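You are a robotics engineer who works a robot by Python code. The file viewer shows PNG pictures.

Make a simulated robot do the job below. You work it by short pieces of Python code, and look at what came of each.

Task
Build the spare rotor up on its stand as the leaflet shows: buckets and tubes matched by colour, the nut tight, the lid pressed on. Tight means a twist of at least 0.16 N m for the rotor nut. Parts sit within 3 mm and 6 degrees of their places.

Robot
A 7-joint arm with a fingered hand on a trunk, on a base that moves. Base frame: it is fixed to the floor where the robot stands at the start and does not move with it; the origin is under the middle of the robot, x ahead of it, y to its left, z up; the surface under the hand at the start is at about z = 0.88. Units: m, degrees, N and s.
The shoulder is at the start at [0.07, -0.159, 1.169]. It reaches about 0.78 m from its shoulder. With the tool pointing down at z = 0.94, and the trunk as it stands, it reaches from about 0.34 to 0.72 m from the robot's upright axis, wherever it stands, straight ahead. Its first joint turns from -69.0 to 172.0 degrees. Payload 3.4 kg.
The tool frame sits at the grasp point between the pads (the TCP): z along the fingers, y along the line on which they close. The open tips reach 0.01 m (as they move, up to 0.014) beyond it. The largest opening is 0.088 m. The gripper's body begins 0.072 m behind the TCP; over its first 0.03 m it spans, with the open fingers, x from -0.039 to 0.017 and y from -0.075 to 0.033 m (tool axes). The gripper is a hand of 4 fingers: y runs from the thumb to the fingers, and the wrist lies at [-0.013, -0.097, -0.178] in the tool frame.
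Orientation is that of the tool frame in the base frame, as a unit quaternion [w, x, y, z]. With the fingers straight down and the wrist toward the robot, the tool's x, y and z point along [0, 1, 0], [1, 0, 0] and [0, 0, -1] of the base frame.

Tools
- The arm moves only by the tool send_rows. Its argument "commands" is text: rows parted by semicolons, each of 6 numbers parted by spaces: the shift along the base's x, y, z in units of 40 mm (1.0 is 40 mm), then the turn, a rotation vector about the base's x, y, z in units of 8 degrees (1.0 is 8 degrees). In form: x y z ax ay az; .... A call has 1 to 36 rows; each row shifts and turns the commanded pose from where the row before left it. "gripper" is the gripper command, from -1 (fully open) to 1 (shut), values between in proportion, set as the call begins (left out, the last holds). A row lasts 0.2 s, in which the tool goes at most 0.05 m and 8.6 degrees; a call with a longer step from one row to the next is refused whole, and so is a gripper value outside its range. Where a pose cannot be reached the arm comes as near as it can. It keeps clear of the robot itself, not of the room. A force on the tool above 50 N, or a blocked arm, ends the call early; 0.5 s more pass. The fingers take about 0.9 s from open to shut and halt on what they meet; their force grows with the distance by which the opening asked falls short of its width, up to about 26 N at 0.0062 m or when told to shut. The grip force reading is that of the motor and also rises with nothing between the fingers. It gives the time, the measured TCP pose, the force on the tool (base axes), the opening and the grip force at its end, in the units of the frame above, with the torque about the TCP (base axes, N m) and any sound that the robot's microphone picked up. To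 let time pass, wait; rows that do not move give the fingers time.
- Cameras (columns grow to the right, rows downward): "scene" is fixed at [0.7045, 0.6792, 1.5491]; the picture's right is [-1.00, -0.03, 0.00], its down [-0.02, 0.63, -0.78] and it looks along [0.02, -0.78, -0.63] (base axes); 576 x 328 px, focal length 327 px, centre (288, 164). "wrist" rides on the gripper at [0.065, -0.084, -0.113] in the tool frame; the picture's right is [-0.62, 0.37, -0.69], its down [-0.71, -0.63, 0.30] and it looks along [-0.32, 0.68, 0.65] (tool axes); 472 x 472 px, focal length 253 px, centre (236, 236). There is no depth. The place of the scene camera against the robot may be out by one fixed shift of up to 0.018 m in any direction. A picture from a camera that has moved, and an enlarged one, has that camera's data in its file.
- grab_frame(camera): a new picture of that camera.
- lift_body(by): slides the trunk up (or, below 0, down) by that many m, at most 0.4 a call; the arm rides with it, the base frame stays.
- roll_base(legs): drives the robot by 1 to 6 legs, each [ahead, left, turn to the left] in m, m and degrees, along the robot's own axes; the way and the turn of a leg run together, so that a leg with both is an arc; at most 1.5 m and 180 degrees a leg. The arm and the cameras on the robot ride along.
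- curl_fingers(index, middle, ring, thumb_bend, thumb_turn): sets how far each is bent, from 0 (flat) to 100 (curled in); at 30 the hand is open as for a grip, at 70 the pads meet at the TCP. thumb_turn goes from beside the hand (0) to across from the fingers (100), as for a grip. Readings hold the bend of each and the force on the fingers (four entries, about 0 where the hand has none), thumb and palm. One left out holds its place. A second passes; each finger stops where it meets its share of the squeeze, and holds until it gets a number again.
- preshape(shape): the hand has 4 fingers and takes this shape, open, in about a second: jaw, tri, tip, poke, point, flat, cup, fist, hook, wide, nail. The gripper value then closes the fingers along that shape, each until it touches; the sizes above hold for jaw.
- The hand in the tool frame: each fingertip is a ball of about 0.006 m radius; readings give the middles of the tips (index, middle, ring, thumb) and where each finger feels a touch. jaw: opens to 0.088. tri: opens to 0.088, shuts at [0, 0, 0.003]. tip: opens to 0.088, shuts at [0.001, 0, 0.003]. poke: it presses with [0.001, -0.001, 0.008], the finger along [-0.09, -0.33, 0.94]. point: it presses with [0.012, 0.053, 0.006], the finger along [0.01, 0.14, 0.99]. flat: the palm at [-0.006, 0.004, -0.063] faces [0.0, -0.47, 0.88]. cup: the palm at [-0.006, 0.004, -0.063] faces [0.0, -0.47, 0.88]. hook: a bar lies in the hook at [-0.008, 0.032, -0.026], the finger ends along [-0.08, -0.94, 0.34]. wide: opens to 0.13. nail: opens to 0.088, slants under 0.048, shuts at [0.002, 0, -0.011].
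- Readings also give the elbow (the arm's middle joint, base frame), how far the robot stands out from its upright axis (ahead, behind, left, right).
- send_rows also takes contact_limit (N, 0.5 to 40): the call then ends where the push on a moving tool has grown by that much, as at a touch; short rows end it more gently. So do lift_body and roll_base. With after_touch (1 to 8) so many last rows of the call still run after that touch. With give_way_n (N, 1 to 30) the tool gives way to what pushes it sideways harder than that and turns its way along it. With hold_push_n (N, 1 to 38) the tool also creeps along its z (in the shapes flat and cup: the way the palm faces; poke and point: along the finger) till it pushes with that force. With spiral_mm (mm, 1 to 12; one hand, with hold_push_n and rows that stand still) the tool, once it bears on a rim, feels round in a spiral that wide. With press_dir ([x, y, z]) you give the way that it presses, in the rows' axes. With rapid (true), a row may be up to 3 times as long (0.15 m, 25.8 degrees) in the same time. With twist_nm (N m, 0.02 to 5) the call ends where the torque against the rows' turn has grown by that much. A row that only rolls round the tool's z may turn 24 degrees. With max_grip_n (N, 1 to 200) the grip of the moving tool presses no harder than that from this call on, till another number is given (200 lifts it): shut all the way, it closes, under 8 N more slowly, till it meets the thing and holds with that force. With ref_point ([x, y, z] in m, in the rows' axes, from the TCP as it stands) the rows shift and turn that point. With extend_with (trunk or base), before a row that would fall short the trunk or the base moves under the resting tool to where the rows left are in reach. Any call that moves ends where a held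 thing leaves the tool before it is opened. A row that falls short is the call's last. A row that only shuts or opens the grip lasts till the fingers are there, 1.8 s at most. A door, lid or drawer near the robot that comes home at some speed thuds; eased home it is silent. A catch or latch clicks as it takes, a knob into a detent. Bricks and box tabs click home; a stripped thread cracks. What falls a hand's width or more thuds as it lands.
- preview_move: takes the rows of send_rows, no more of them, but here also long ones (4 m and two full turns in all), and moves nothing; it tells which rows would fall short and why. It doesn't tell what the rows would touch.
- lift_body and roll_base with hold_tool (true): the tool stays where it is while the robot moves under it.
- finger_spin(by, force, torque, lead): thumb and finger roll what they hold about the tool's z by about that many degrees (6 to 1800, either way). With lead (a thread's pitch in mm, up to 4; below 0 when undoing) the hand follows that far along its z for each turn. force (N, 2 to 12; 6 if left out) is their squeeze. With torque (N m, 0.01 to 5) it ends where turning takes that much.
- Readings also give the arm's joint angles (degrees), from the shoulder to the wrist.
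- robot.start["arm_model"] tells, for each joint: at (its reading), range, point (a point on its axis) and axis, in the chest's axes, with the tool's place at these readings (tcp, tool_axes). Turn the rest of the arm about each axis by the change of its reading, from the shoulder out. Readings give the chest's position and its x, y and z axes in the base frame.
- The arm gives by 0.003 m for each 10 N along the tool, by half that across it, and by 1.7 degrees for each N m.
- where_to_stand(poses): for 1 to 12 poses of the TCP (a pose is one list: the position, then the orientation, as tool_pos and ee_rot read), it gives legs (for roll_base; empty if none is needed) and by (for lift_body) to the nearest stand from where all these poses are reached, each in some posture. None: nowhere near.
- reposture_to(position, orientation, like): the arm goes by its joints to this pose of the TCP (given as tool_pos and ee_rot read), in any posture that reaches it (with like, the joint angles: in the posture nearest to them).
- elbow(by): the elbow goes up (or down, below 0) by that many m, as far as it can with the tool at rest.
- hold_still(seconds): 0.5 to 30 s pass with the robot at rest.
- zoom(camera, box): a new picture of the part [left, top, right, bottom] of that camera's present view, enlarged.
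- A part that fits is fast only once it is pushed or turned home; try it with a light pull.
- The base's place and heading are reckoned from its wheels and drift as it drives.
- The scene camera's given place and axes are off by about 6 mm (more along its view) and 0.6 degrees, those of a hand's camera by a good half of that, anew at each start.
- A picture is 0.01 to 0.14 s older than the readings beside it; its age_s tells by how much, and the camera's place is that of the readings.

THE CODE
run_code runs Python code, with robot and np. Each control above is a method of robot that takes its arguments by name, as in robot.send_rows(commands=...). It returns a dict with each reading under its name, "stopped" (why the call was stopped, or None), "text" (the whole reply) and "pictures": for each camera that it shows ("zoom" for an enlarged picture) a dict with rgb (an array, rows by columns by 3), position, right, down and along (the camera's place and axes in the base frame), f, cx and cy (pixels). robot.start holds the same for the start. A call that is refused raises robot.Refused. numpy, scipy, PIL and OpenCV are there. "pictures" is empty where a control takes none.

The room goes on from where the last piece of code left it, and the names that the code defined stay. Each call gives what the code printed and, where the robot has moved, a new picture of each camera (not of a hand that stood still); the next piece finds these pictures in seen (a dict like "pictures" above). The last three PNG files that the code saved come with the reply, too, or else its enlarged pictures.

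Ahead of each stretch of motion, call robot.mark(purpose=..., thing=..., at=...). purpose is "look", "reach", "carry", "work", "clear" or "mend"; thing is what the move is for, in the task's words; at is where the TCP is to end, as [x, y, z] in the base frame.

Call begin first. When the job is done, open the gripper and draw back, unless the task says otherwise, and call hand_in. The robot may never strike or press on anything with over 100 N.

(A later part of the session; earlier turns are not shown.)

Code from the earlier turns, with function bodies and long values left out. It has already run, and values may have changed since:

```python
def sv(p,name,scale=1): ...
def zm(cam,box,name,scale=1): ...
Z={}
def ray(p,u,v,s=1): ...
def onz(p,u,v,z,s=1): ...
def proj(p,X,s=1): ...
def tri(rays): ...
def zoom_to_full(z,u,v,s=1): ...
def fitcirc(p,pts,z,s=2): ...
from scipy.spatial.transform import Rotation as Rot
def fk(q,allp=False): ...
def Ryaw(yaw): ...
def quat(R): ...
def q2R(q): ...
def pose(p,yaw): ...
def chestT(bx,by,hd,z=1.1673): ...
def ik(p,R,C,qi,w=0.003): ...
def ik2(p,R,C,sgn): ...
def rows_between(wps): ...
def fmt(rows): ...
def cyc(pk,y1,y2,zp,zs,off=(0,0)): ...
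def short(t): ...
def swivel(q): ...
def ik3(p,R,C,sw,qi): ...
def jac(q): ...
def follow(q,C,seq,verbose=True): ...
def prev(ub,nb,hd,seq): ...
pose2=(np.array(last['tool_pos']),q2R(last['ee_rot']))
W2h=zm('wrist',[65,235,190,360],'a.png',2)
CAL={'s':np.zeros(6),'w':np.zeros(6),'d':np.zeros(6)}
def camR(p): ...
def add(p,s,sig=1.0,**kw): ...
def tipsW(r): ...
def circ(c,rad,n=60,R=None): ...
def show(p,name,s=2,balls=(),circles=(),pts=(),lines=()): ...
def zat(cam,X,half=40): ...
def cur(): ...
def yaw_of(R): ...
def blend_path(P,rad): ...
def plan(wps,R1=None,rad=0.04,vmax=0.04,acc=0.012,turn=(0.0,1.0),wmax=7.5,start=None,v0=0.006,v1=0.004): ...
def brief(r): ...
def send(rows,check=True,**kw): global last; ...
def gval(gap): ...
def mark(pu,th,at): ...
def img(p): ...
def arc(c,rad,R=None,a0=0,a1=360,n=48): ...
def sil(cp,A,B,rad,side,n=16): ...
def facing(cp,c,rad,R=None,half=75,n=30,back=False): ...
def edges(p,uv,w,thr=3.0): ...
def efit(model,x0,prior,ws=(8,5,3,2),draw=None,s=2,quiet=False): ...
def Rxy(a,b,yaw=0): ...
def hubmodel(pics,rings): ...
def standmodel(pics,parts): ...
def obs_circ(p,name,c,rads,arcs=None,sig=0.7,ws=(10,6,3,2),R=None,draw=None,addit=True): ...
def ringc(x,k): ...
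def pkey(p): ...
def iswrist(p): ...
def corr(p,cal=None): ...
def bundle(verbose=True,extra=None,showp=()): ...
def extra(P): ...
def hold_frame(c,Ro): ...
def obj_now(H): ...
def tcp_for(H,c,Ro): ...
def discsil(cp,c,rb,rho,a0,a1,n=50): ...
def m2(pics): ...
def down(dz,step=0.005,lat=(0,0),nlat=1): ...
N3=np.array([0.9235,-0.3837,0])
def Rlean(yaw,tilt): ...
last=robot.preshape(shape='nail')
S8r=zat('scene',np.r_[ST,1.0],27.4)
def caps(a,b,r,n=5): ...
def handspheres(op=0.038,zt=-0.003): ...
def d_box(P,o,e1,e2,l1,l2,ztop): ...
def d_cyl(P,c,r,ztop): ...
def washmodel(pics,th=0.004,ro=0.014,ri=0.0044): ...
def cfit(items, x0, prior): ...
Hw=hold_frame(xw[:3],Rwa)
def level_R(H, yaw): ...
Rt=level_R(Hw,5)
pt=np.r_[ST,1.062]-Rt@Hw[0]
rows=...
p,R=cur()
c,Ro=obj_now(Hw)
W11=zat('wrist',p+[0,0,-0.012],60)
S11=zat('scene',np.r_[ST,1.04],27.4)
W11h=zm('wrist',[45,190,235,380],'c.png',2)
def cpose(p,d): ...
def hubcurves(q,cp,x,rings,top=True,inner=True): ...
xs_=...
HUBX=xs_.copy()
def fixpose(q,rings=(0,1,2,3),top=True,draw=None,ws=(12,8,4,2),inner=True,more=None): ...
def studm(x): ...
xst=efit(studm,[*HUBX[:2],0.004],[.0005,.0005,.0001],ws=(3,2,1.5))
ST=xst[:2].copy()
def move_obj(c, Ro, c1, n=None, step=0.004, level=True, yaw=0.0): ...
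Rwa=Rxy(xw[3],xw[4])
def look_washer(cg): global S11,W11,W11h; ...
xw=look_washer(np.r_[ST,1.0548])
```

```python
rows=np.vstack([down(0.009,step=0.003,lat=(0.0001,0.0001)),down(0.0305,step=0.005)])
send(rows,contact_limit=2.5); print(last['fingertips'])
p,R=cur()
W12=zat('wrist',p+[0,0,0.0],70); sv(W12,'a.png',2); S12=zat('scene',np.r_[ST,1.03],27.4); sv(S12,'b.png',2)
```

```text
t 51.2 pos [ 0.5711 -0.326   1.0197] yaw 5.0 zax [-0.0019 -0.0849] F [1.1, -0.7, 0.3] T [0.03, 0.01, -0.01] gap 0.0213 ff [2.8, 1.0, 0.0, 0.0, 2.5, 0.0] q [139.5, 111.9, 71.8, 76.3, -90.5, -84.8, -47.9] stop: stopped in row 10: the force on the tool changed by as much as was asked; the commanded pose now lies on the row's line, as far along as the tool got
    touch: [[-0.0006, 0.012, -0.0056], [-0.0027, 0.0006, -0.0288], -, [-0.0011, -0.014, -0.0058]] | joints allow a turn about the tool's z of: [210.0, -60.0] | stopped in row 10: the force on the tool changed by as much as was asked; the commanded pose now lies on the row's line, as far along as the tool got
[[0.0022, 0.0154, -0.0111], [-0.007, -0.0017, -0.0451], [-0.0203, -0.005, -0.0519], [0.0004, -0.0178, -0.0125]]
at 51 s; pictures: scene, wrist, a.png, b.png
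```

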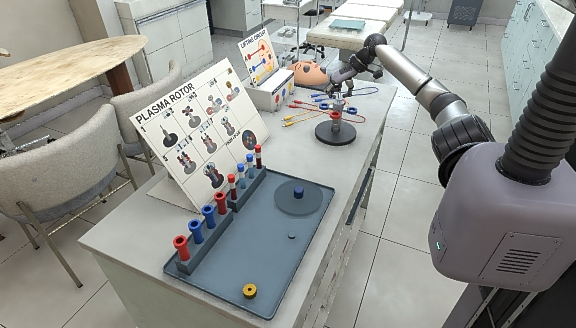

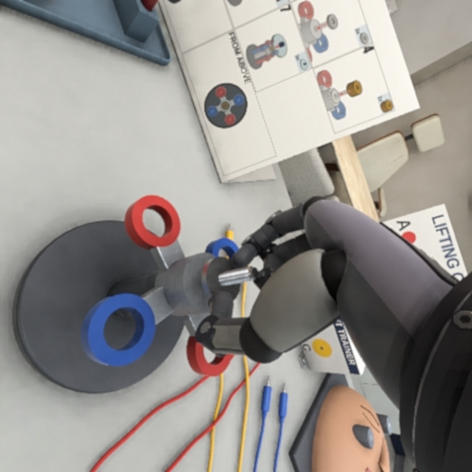

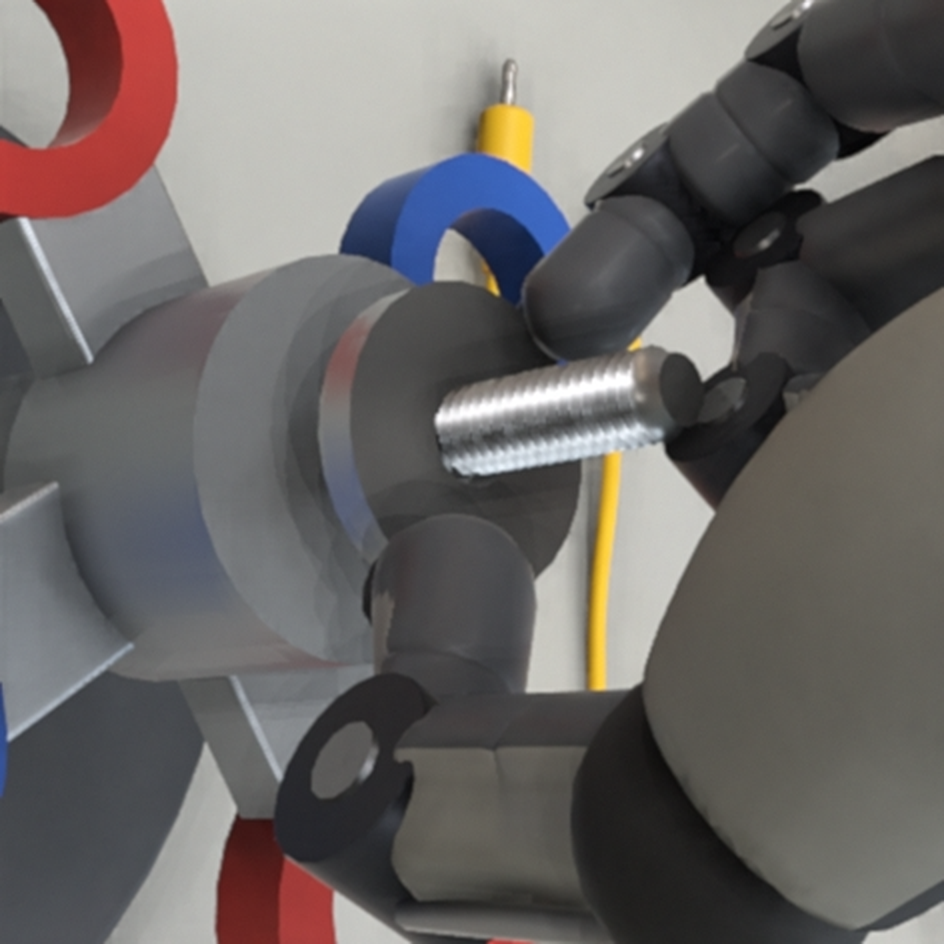

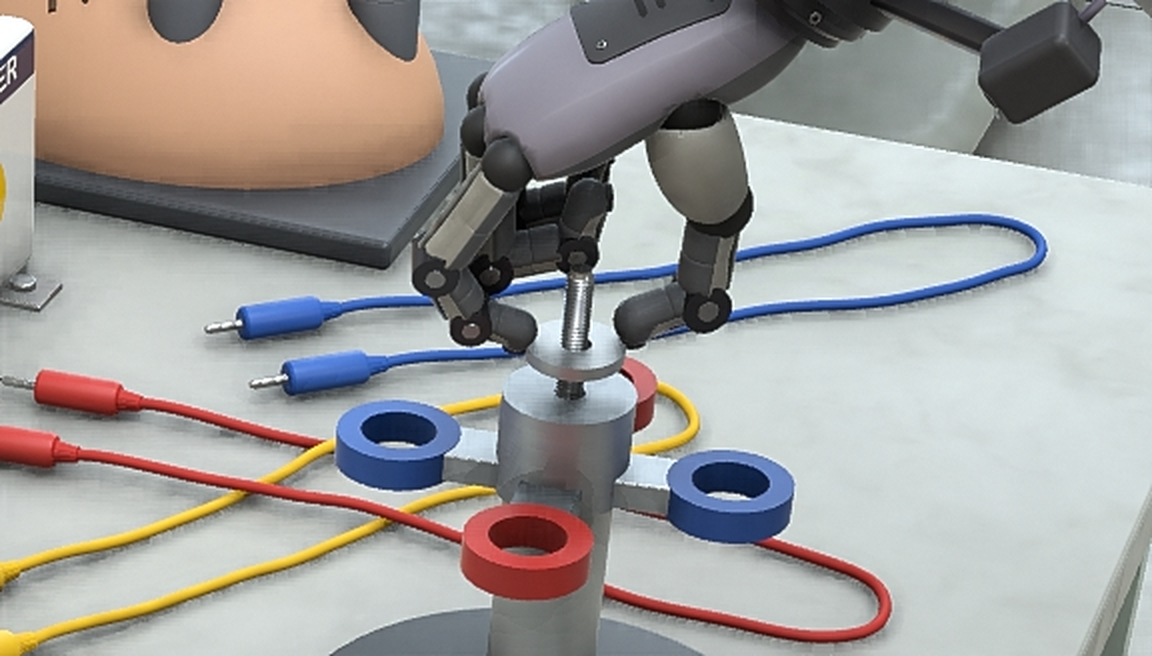

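```python
nut=onz(corr(Z['nut']),569.5,314.5,0.9035,2); print(nut)
p,R=cur()
mark('clear','washer',[p[0],p[1],1.08])
rows=plan([[p[0],p[1],1.10],[0.70,0.02,1.07],[nut[0],nut[1]-0.02,1.0],[nut[0],nut[1],0.965]],-15,rad=[(0.03,0.05),0.12,0.04],turn=(1.06,1.0)); print(len(rows))
send(np.vstack([np.zeros((3,6)),rows]),gripper=0.0)
mark('reach','rotor nut',[nut[0],nut[1],0.90])
last=robot.preshape(shape='tip'); brief(last); print(last['fingertips'],last['bend'])
S13=zat('scene',np.r_[ST,1.02],27.4); sv(S13,'b.png',2)
W13=zat('wrist',nut,50); show(W13,'a.png',2,circles=[(nut,0.0138),(nut,0.0044)])
```

```text
[0.8007 0.3098 0.9035]
22
t 58.3 pos [0.801  0.3095 0.9652] yaw -15.2 zax [-0.0056  0.0007] F [-0.3, 0.6, 0.5] T [0.0, -0.02, -0.01] gap 0.0442 ff [0.1, 0.0, 0.0, 0.0, 0.0, 0.1] q [111.1, 15.9, 65.8, 110.9, -114.3, -74.9, 108.8] stop: None
    joints allow a turn about the tool's z of: [100.0, -230.0]
t 59.2 pos [0.8006 0.3097 0.9656] yaw -15.2 zax [-0.0056  0.0007] F [-0.4, 0.0, 0.6] T [0.01, -0.02, 0.03] gap 0.0861 ff [0.1, 0.0, 0.0, 0.0, 0.1, 0.0] q [111.1, 15.9, 65.9, 111.0, -114.3, -74.9, 108.8] stop: None
[[-0.0002, 0.0501, 0.0022], [-0.0076, -0.0027, -0.039], [-0.0211, -0.0059, -0.0475], [0.0011, -0.049, 0.0027]] [31.0, 93.0, 95.0, 31.0, 97.0]
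at 59 s; pictures: scene, wrist, b.png, a.png
```

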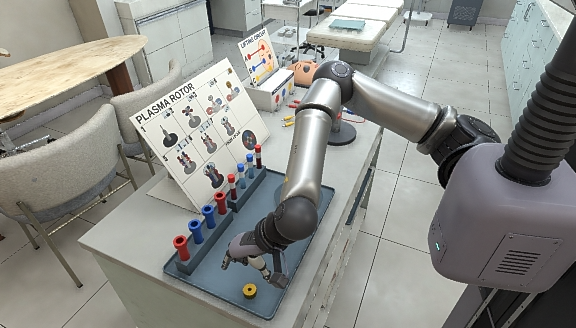

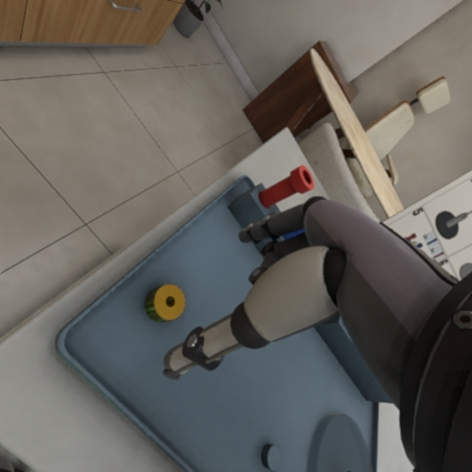

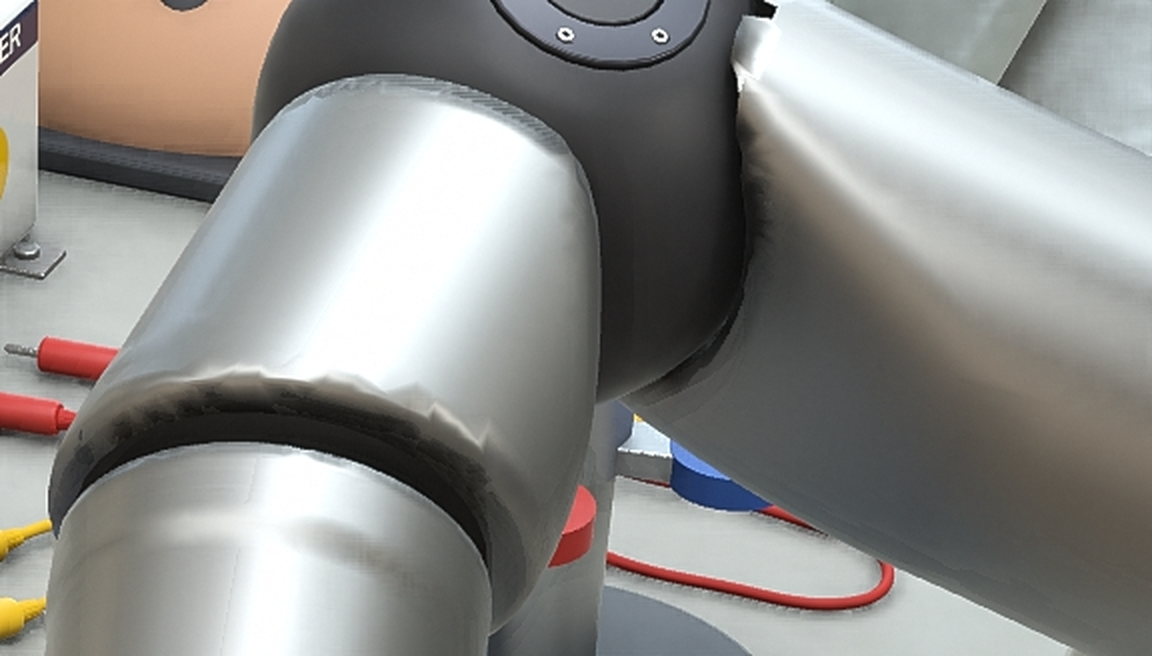

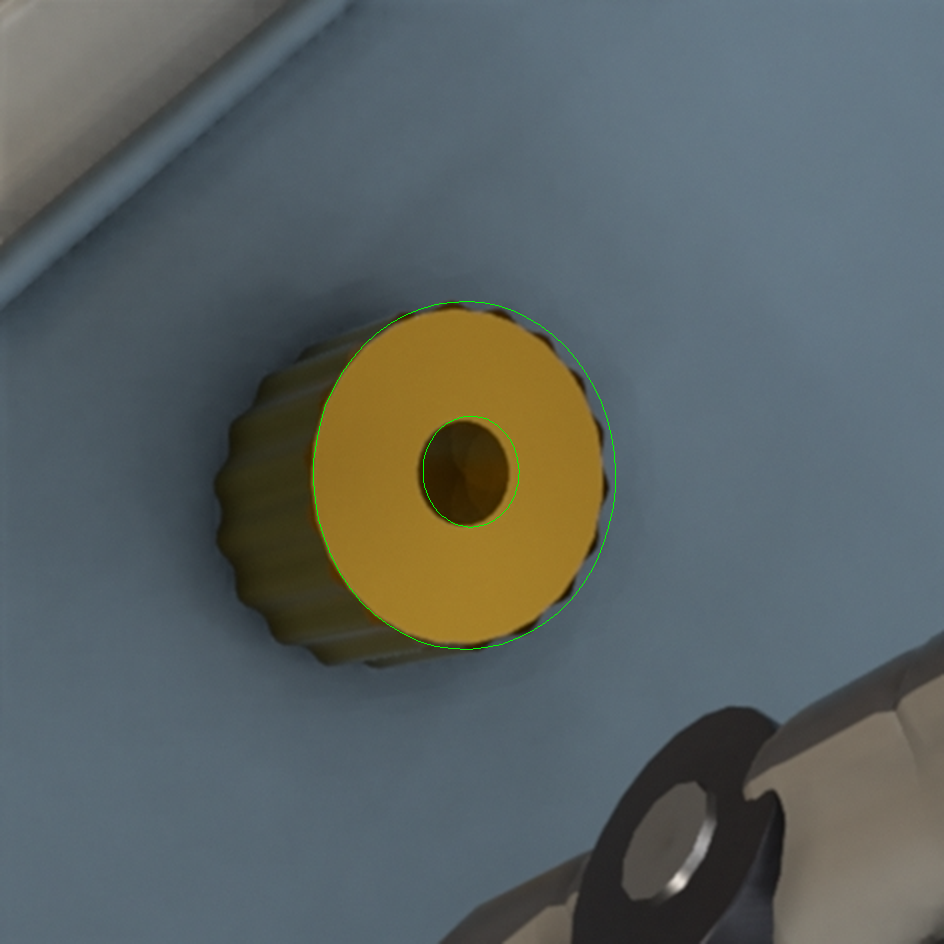

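```python
def nutmodel(pics,bottom=True):
    cps=[corr(q) for q in pics]
    def m(x):
        c=x[:3]; R=Rxy(x[3],x[4]); out=[]
        for q,cp in zip(pics,cps):
            out+=[(q,cp,arc(c,x[5],R)),(q,cp,arc(c,x[6],R,n=24))]
            if bottom: out+=[(q,cp,facing(cp,c-R[:,2]*x[7],x[5]+0.0004,R,half=70,n=24))]
        return out
    return m
xn=efit(nutmodel([W13,Z['nut']]),np.r_[nut,0,0,0.0133,0.0042,0.02],[.002]*3+[.001,.001,.001,.0005,.002],ws=(8,5,3,2),draw=[(W13,'a.png')])
NUTD=xn[5:].copy(); nut=xn[:3].copy()
Rn=Ryaw(-15); tgt=np.r_[nut[:2],nut[2]-0.0035]-Rn@np.array([0.0005,0,0])
send(plan([tgt],Rn,vmax=0.022),gripper=gval(0.046)); print(last['fingertips'])
p,R=cur(); tp=tipsW(last); print(R.T@((tp[0]+tp[3])/2-nut))
W14=zat('wrist',nut,60); show(W14,'b.png',2,circles=[(nut,NUTD[0]),(nut,NUTD[1])],balls=[(t,0.006) for t in tp])
```

```text
efit n 183 inl 106 med 0.46 x [0.8006 0.3101 0.9027 0.0001 0.0003 0.0133 0.0042 0.0154] sd [0.0001 0.0001 0.0002 0.001  0.0011 0.     0.     0.0001]
t 60.6 pos [0.8016 0.3109 0.9002] yaw -14.8 zax [0.0044 0.0009] F [0.3, 0.1, -1.1] T [0.0, -0.02, 0.0] gap 0.046 ff [0.1, 0.1, 0.1, 0.0, 0.0, 0.0] q [104.2, 13.1, 60.1, 109.0, -123.5, -71.6, 114.7] stop: None
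    joints allow a turn about the tool's z of: [100.0, -60.0]
[[0.0003, 0.0293, 0.0026], [-0.0069, -0.0026, -0.04], [-0.0211, -0.0059, -0.0475], [0.0004, -0.03, 0.0023]]
[0.0014 0.0004 0.005 ]
at 61 s; pictures: scene, wrist, a.png, b.png
```

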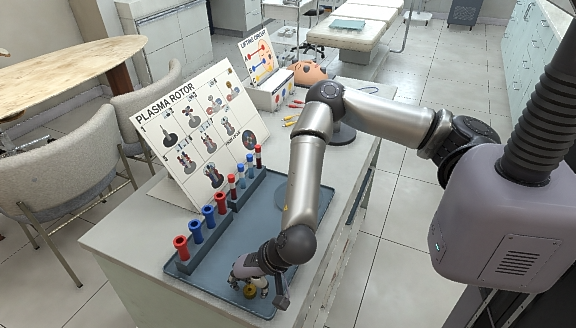

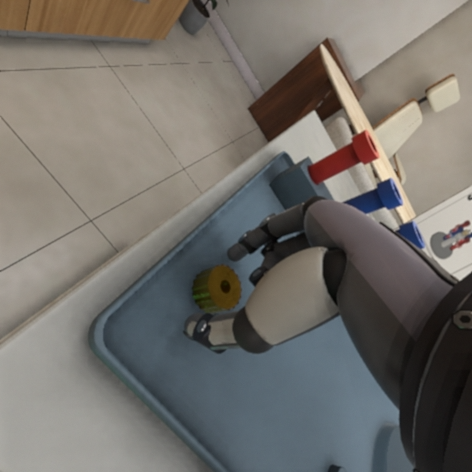

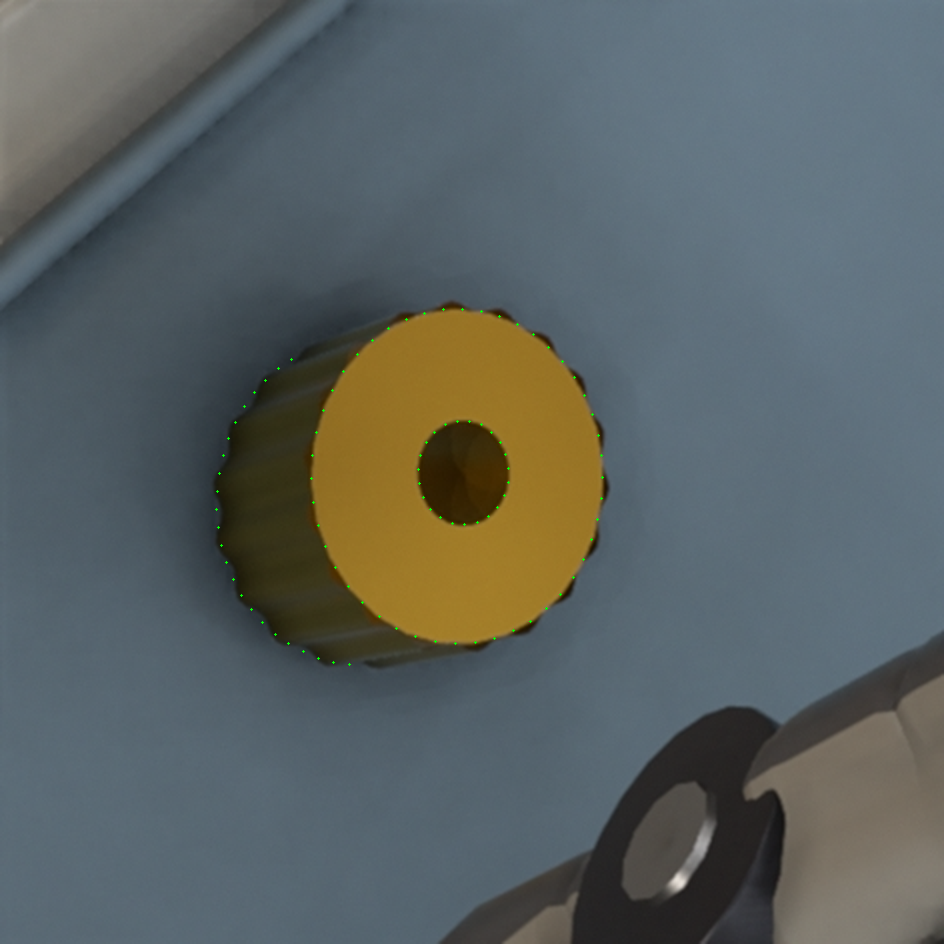

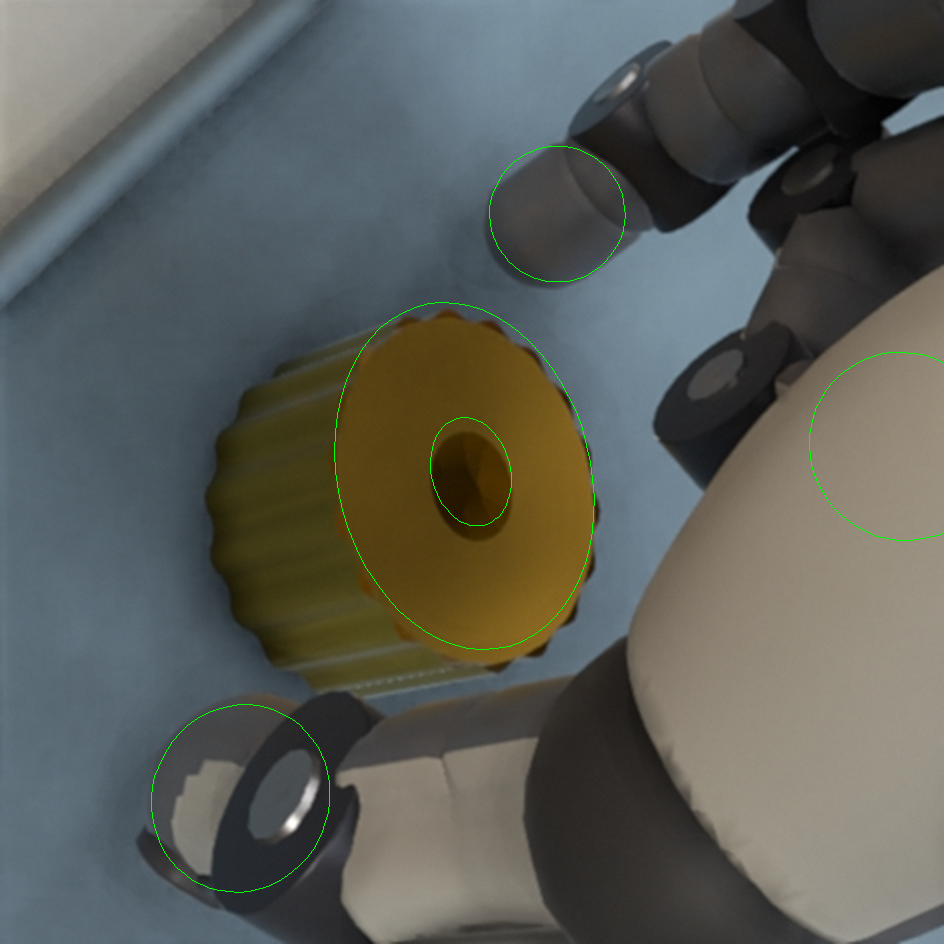

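```python
xn=efit(nutmodel([W14]),np.r_[nut+R@np.array([-0.0006,-0.0008,0]),0,0,NUTD],[.002]*3+[.001,.001,.00002,.0001,.002],ws=(8,5,3,2),draw=[(W14,'a.png')])
def toolcam(q):
    # tool pose that belongs to a wrist picture
    Rm=pose2[1].T@camR(W2h); tm=np.array([0.0647,-0.0842,-0.1128])
    Rt=camR(q)@Rm.T; return np.array(q['position'])-Rt@tm,Rt
pc,Rc=toolcam(W14); print(pc,p)
off=Rc.T@(xn[:3]-pc); print('nut in tool',off)
```

```text
efit n 96 inl 76 med 0.23 x [ 0.7999  0.3093  0.9022 -0.0002 -0.      0.0133  0.0042  0.0153] sd [0.0001 0.0002 0.0002 0.001  0.001  0.     0.     0.0001]
[0.8018 0.3107 0.9003] [0.8016 0.3109 0.9002]
nut in tool [-0.0018 -0.0015 -0.0019]
at 61 s; pictures: a.png
```

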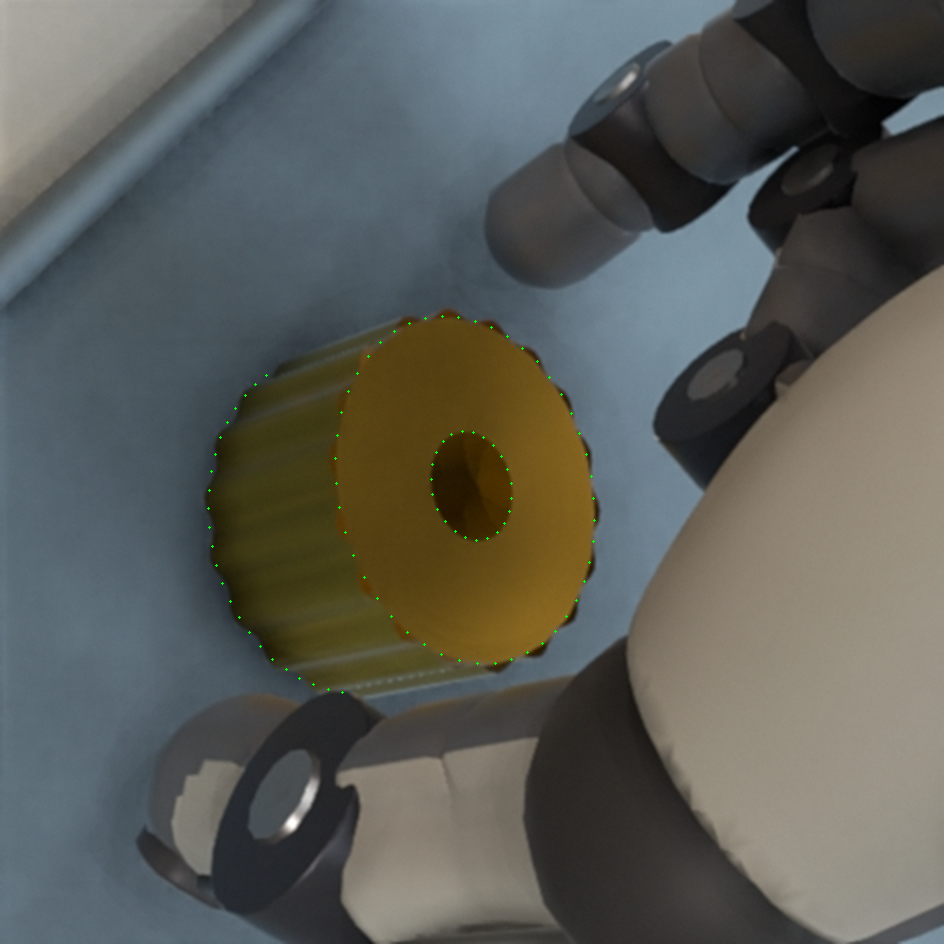

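```python
nut=onz(corr(W14),*proj(corr(W14),xn[:3])[0],0.8995); print(nut,onz(corr(Z['nut']),569.5,314.5,0.8995,2))
NUTD=np.array([0.0136,0.0043,0.016])
tgt=np.r_[nut[:2],0.8962]-Rc@np.array([0.0005,0,0]); d=tgt-pc; print(d)
send(np.vstack([np.tile(np.r_[d/0.04/2,0,0,0],(2,1))]))
send(np.zeros((7,6)),gripper=1.0,max_grip_n=12,check=False); print(last['fingertips'],last['grip_force'])
W14=zat('wrist',nut,60)
xn=efit(nutmodel([W14]),np.r_[nut,0,0,NUTD],[.002]*3+[.05,.05,.00002,.0001,.0002],ws=(8,5,3,2),draw=[(W14,'a.png')]); pc,Rc=toolcam(W14); print(Rc.T@(xn[:3]-pc),np.degrees(xn[3:5]))
```

```text
[0.8014 0.3073 0.8995] [0.8013 0.3075 0.8995]
[-0.0005 -0.0039 -0.0041]
t 61.5 pos [0.8003 0.3076 0.8974] yaw -14.8 zax [0.0044 0.0009] F [0.0, 0.5, 0.2] T [-0.02, -0.02, -0.02] gap 0.0462 ff [0.1, 0.0, 0.1, 0.1, 0.0, 0.0] q [103.9, 13.5, 59.4, 109.2, -124.3, -71.2, 115.0] stop: None
    joints allow a turn about the tool's z of: [100.0, -60.0]
t 64.1 pos [0.8    0.3072 0.8973] yaw -14.8 zax [0.0044 0.0009] F [-0.5, 0.0, -0.2] T [0.02, 0.01, -0.03] gap 0.0227 ff [10.8, 0.0, 0.0, 0.0, 11.0, 0.0] q [103.9, 13.6, 59.4, 109.3, -124.4, -71.2, 115.1] stop: None
    mean force: [0.02, 0.11, -0.12] | touch: [[0.0016, 0.0153, 0.0034], -, -, [-0.001, -0.0144, 0.002]] | joints allow a turn about the tool's z of: [100.0, -60.0]
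[[-0.0002, 0.0171, 0.0029], [-0.0073, -0.0014, -0.049], [-0.0211, -0.0038, -0.0552], [0.0004, -0.0191, 0.0022]] 12.1
efit n 78 inl 55 med 0.28 x [ 0.8004  0.3091  0.9006  0.0065 -0.0057  0.0136  0.0043  0.0154] sd [0.0003 0.0003 0.0004 0.0047 0.0058 0.     0.     0.0002]
[ 0.0011 -0.0017 -0.0045] [ 0.3737 -0.3254]
at 64 s; pictures: scene, wrist, a.png
```

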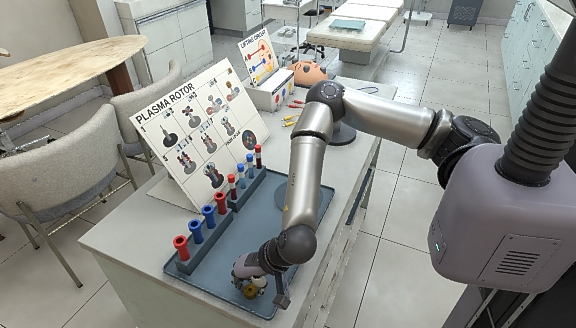

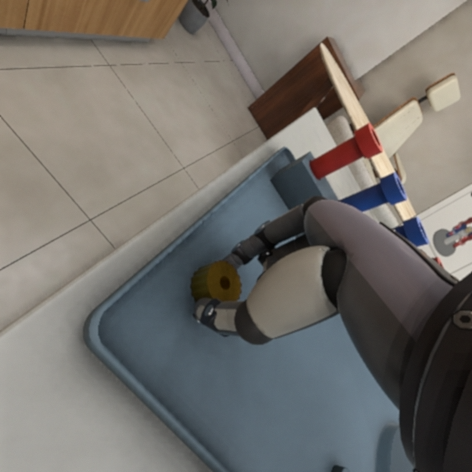

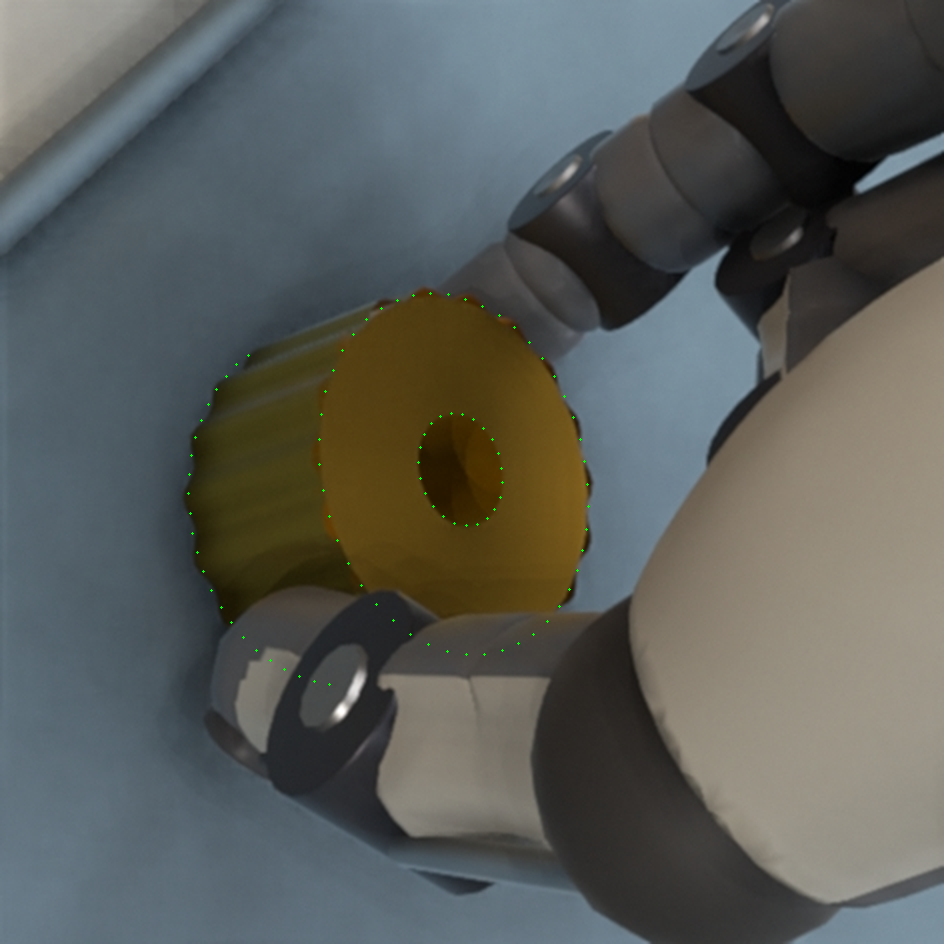

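```python
p,R=cur(); Hn=(np.array([0.0005,-0.001,-0.0037]),R.T@np.eye(3))
Rt=level_R(Hn,8); pt=np.r_[ST,1.073]-Rt@Hn[0]
mark('carry','rotor nut',[pt[0],pt[1],1.055])
rows=plan([p+[0,0,0.10],[0.68,-0.02,1.085],pt+[0.005,0.02,0.012],pt],Rt,rad=[(0.07,0.12),0.12,0.02],turn=(1.04,0.95),vmax=0.04,acc=0.009); print(len(rows))
send(rows); print(last['fingertips'])
def look_nut(cg,rings=(0,1,2,3)):
    global W15,S15,W15h
    p,R=cur()
    W15=zat('wrist',p+[0,0,-0.012],62); S15=zat('scene',np.r_[ST,1.04],27.4); W15h=zat('wrist',np.r_[ST,0.995],100)
    fixpose(W15h,rings)
    x=efit(nutmodel([W15,S15]),np.r_[cg,0,0,NUTD],[.002]*3+[.05,.05,.0001,.0001,.0003],ws=(10,6,4,3,2),draw=[(W15,'a.png'),(S15,'b.png')]); print('off',x[:2]-ST,x[2],np.degrees(x[3:5]))
    return x
xn=look_nut(obj_now(Hn)[0])
```

```text
23
t 70.0 pos [ 0.5721 -0.3224  1.0673] yaw 7.9 zax [0.0013 0.0015] F [0.0, -0.8, -1.1] T [0.03, 0.0, 0.03] gap 0.0223 ff [11.2, 0.1, 0.0, 0.1, 11.3, 0.0] q [138.7, 104.3, 76.7, 67.3, -85.2, -93.1, -48.7] stop: None
    touch: [[0.0012, 0.0143, 0.0031], -, -, [-0.0001, -0.0143, 0.0027]] | joints allow a turn about the tool's z of: [130.0, -40.0]
[[-0.0002, 0.0171, 0.0029], [-0.0073, -0.0014, -0.049], [-0.0208, -0.0027, -0.0554], [0.0, -0.0177, 0.002]]
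efit n 399 inl 374 med 0.23 x [-0.0017  0.0005  0.0003  0.0015 -0.0069  0.004 ] sd [0.0002 0.0002 0.0002 0.0009 0.0012 0.0004]
efit n 175 inl 142 med 0.26 x [ 0.573  -0.3223  1.0698 -0.0103  0.0089  0.0138  0.0043  0.0158] sd [0.     0.     0.0001 0.0044 0.0047 0.     0.     0.0001]
off [ 0.0025 -0.0007] 1.0697557840544023 [-0.5874  0.5103]
at 70 s; pictures: scene, wrist, a.png, b.png
```

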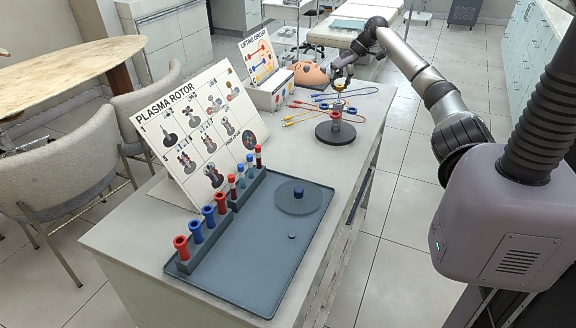

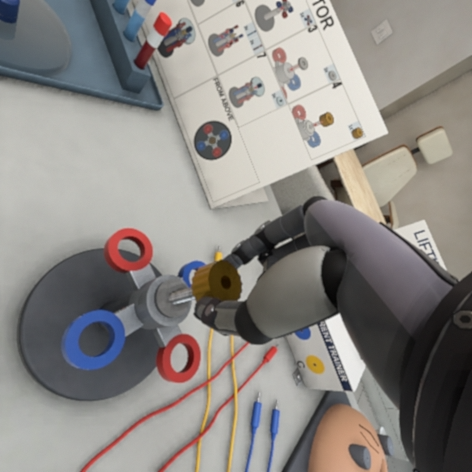

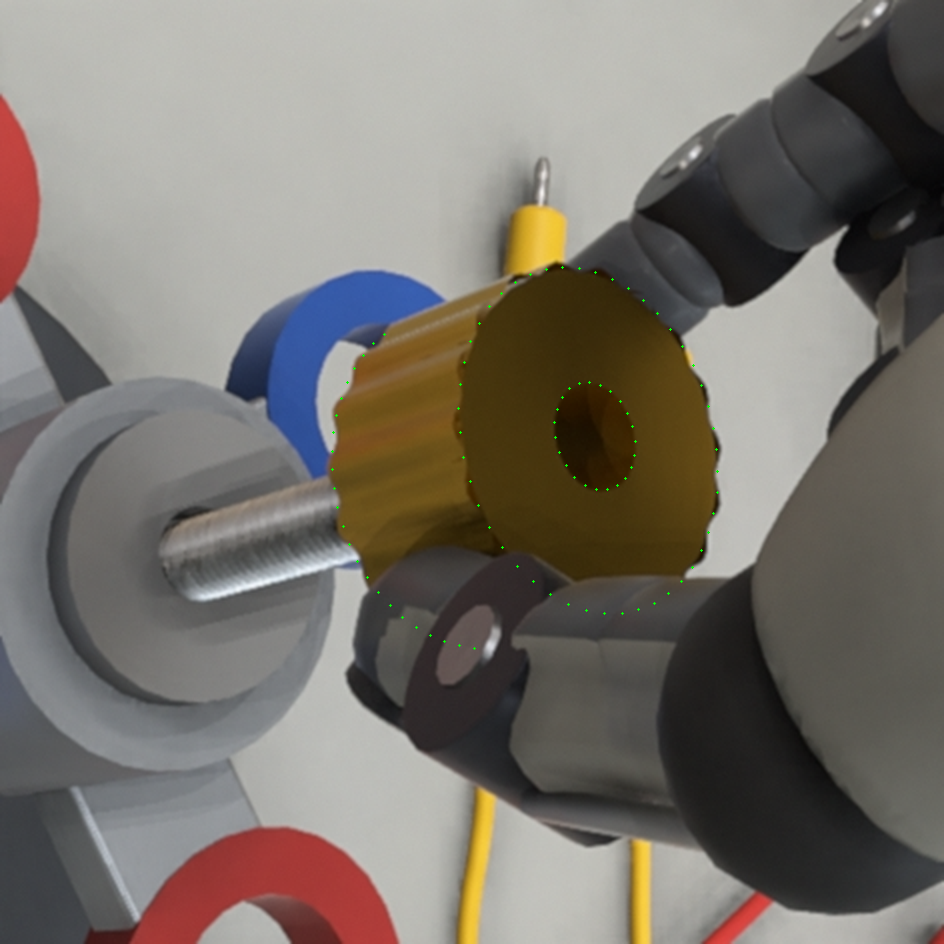

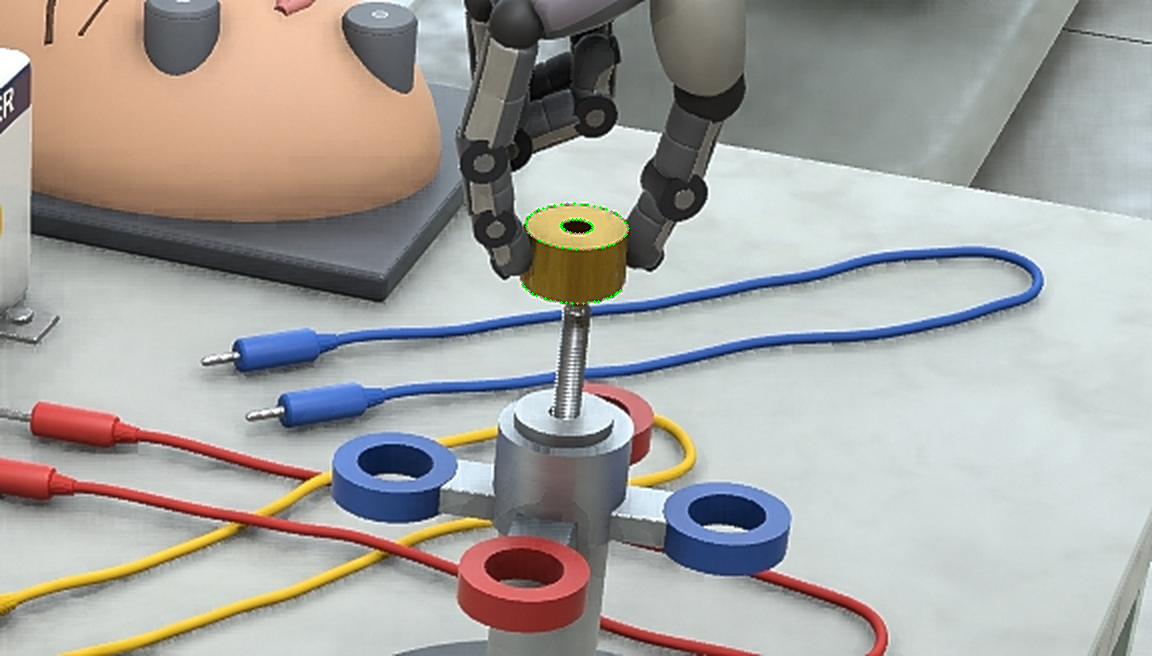

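```python
NUTD=np.array([0.0138,0.0043,0.016])
send(move_obj(xn[:3],Rxy(xn[3],xn[4]),[*ST,1.0662],n=2))
xn=look_nut(np.r_[ST,1.0662])
```

```text
t 70.9 pos [ 0.5697 -0.3211  1.064 ] yaw 7.9 zax [0.012  0.0107] F [-0.2, -0.5, -0.5] T [0.01, 0.03, -0.06] gap 0.0223 ff [11.3, 0.0, 0.1, 0.0, 11.3, 0.0] q [138.8, 105.1, 76.8, 67.5, -84.8, -93.2, -48.9] stop: None
    touch: [[0.0013, 0.0134, 0.0035], -, -, [0.0, -0.0141, 0.0026]] | joints allow a turn about the tool's z of: [130.0, -40.0]
efit n 386 inl 358 med 0.24 x [-0.0007 -0.0004  0.0002  0.0008 -0.008   0.0015] sd [0.0002 0.0002 0.0002 0.0008 0.0012 0.0004]
efit n 174 inl 139 med 0.27 x [ 0.5698 -0.3215  1.0669 -0.0027 -0.004   0.0137  0.0043  0.0161] sd [0.     0.     0.0001 0.0039 0.0044 0.     0.     0.0001]
off [-0.0007  0.0001] 1.0668628631217179 [-0.1543 -0.2315]
at 71 s; pictures: scene, wrist, a.png, b.png
```

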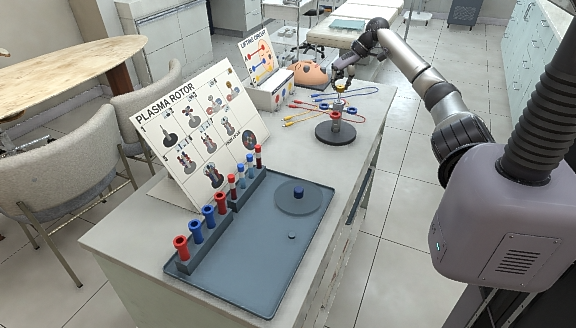

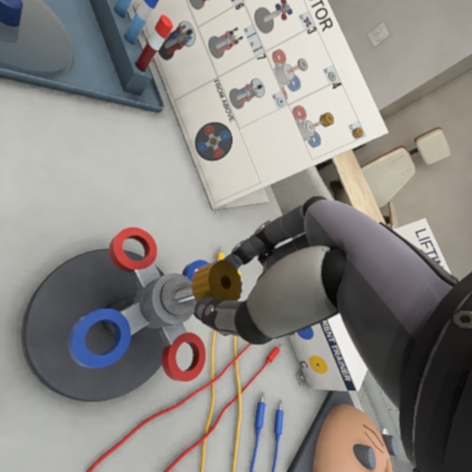

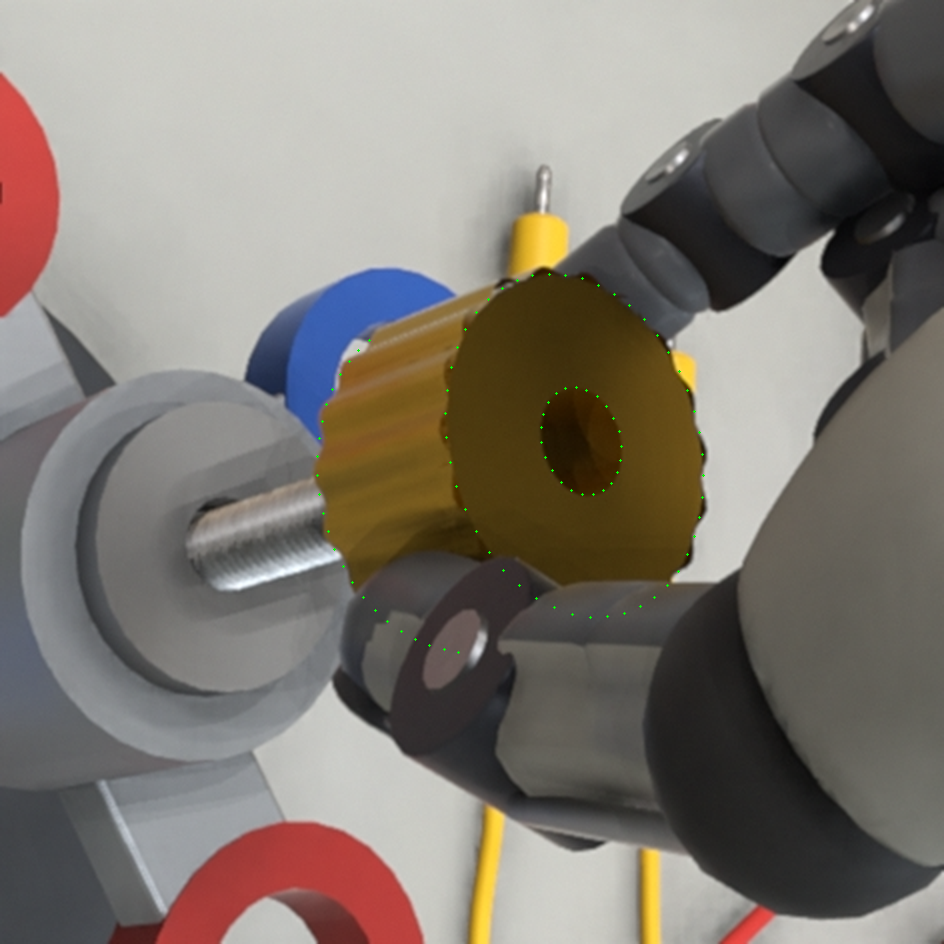

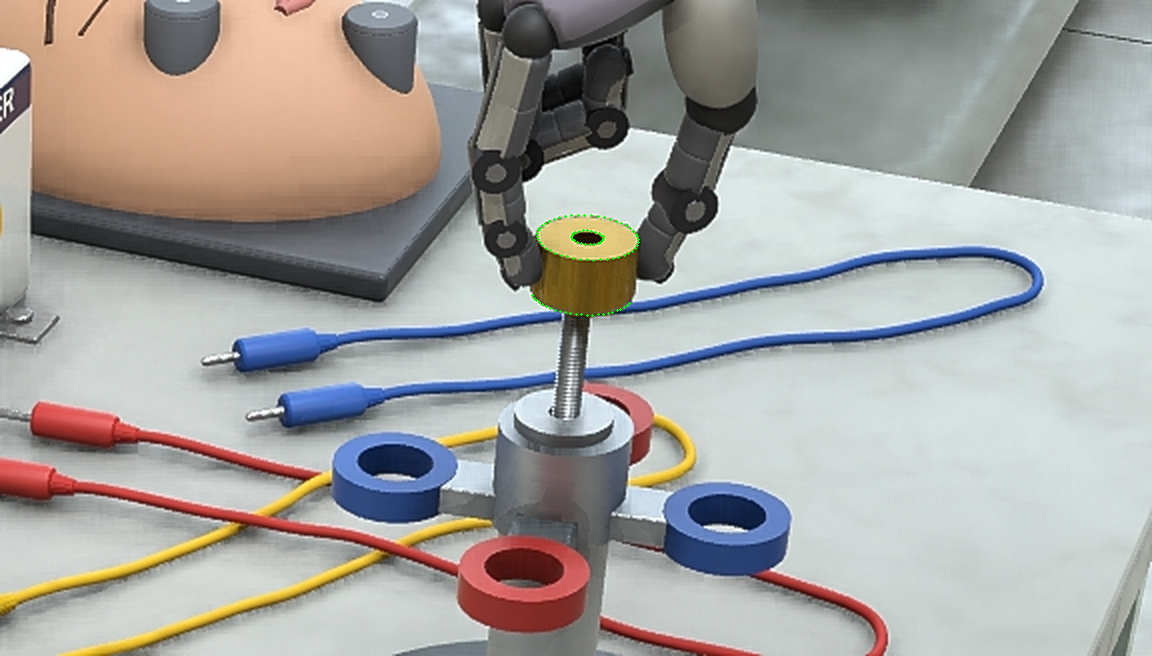

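```python
rows=np.vstack([down(0.008,step=0.002,lat=(0.0006,0.0)),down(0.029,step=0.004)])
send(rows,contact_limit=4); print(last['fingertips'])
p,R=cur()
xn=look_nut(np.r_[ST,p[2]+0.0029])
```

```text
t 73.9 pos [ 0.5703 -0.3211  1.0319] yaw 7.9 zax [0.012  0.0107] F [1.1, -1.9, 0.5] T [-0.02, 0.0, 0.06] gap 0.0224 ff [11.5, 0.0, 0.1, 0.1, 10.1, 0.1] q [141.1, 108.4, 71.4, 69.4, -85.1, -89.8, -50.3] stop: stopped in row 12: the force on the tool changed by as much as was asked; the commanded pose now lies on the row's line, as far along as the tool got
    touch: [[0.0006, 0.0135, 0.0029], -, -, [-0.0001, -0.0144, 0.0014]] | joints allow a turn about the tool's z of: [140.0, -40.0] | stopped in row 12: the force on the tool changed by as much as was asked; the commanded pose now lies on the row's line, as far along as the tool got
[[-0.0002, 0.0171, 0.0029], [-0.0073, -0.0014, -0.049], [-0.0208, -0.0027, -0.0554], [0.0, -0.0177, 0.002]]
efit n 382 inl 342 med 0.25 x [-0.001  -0.0005 -0.0003 -0.0001 -0.005   0.0022] sd [0.0002 0.0001 0.0001 0.0007 0.001  0.0004]
efit n 169 inl 125 med 0.41 x [ 0.5707 -0.3216  1.0357 -0.0117  0.0019  0.0138  0.004   0.016 ] sd [0.     0.0001 0.0001 0.0042 0.0049 0.     0.     0.0001]
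off [0.0002 0.    ] 1.0356762150791838 [-0.6702  0.1073]
at 74 s; pictures: scene, wrist, a.png, b.png
```

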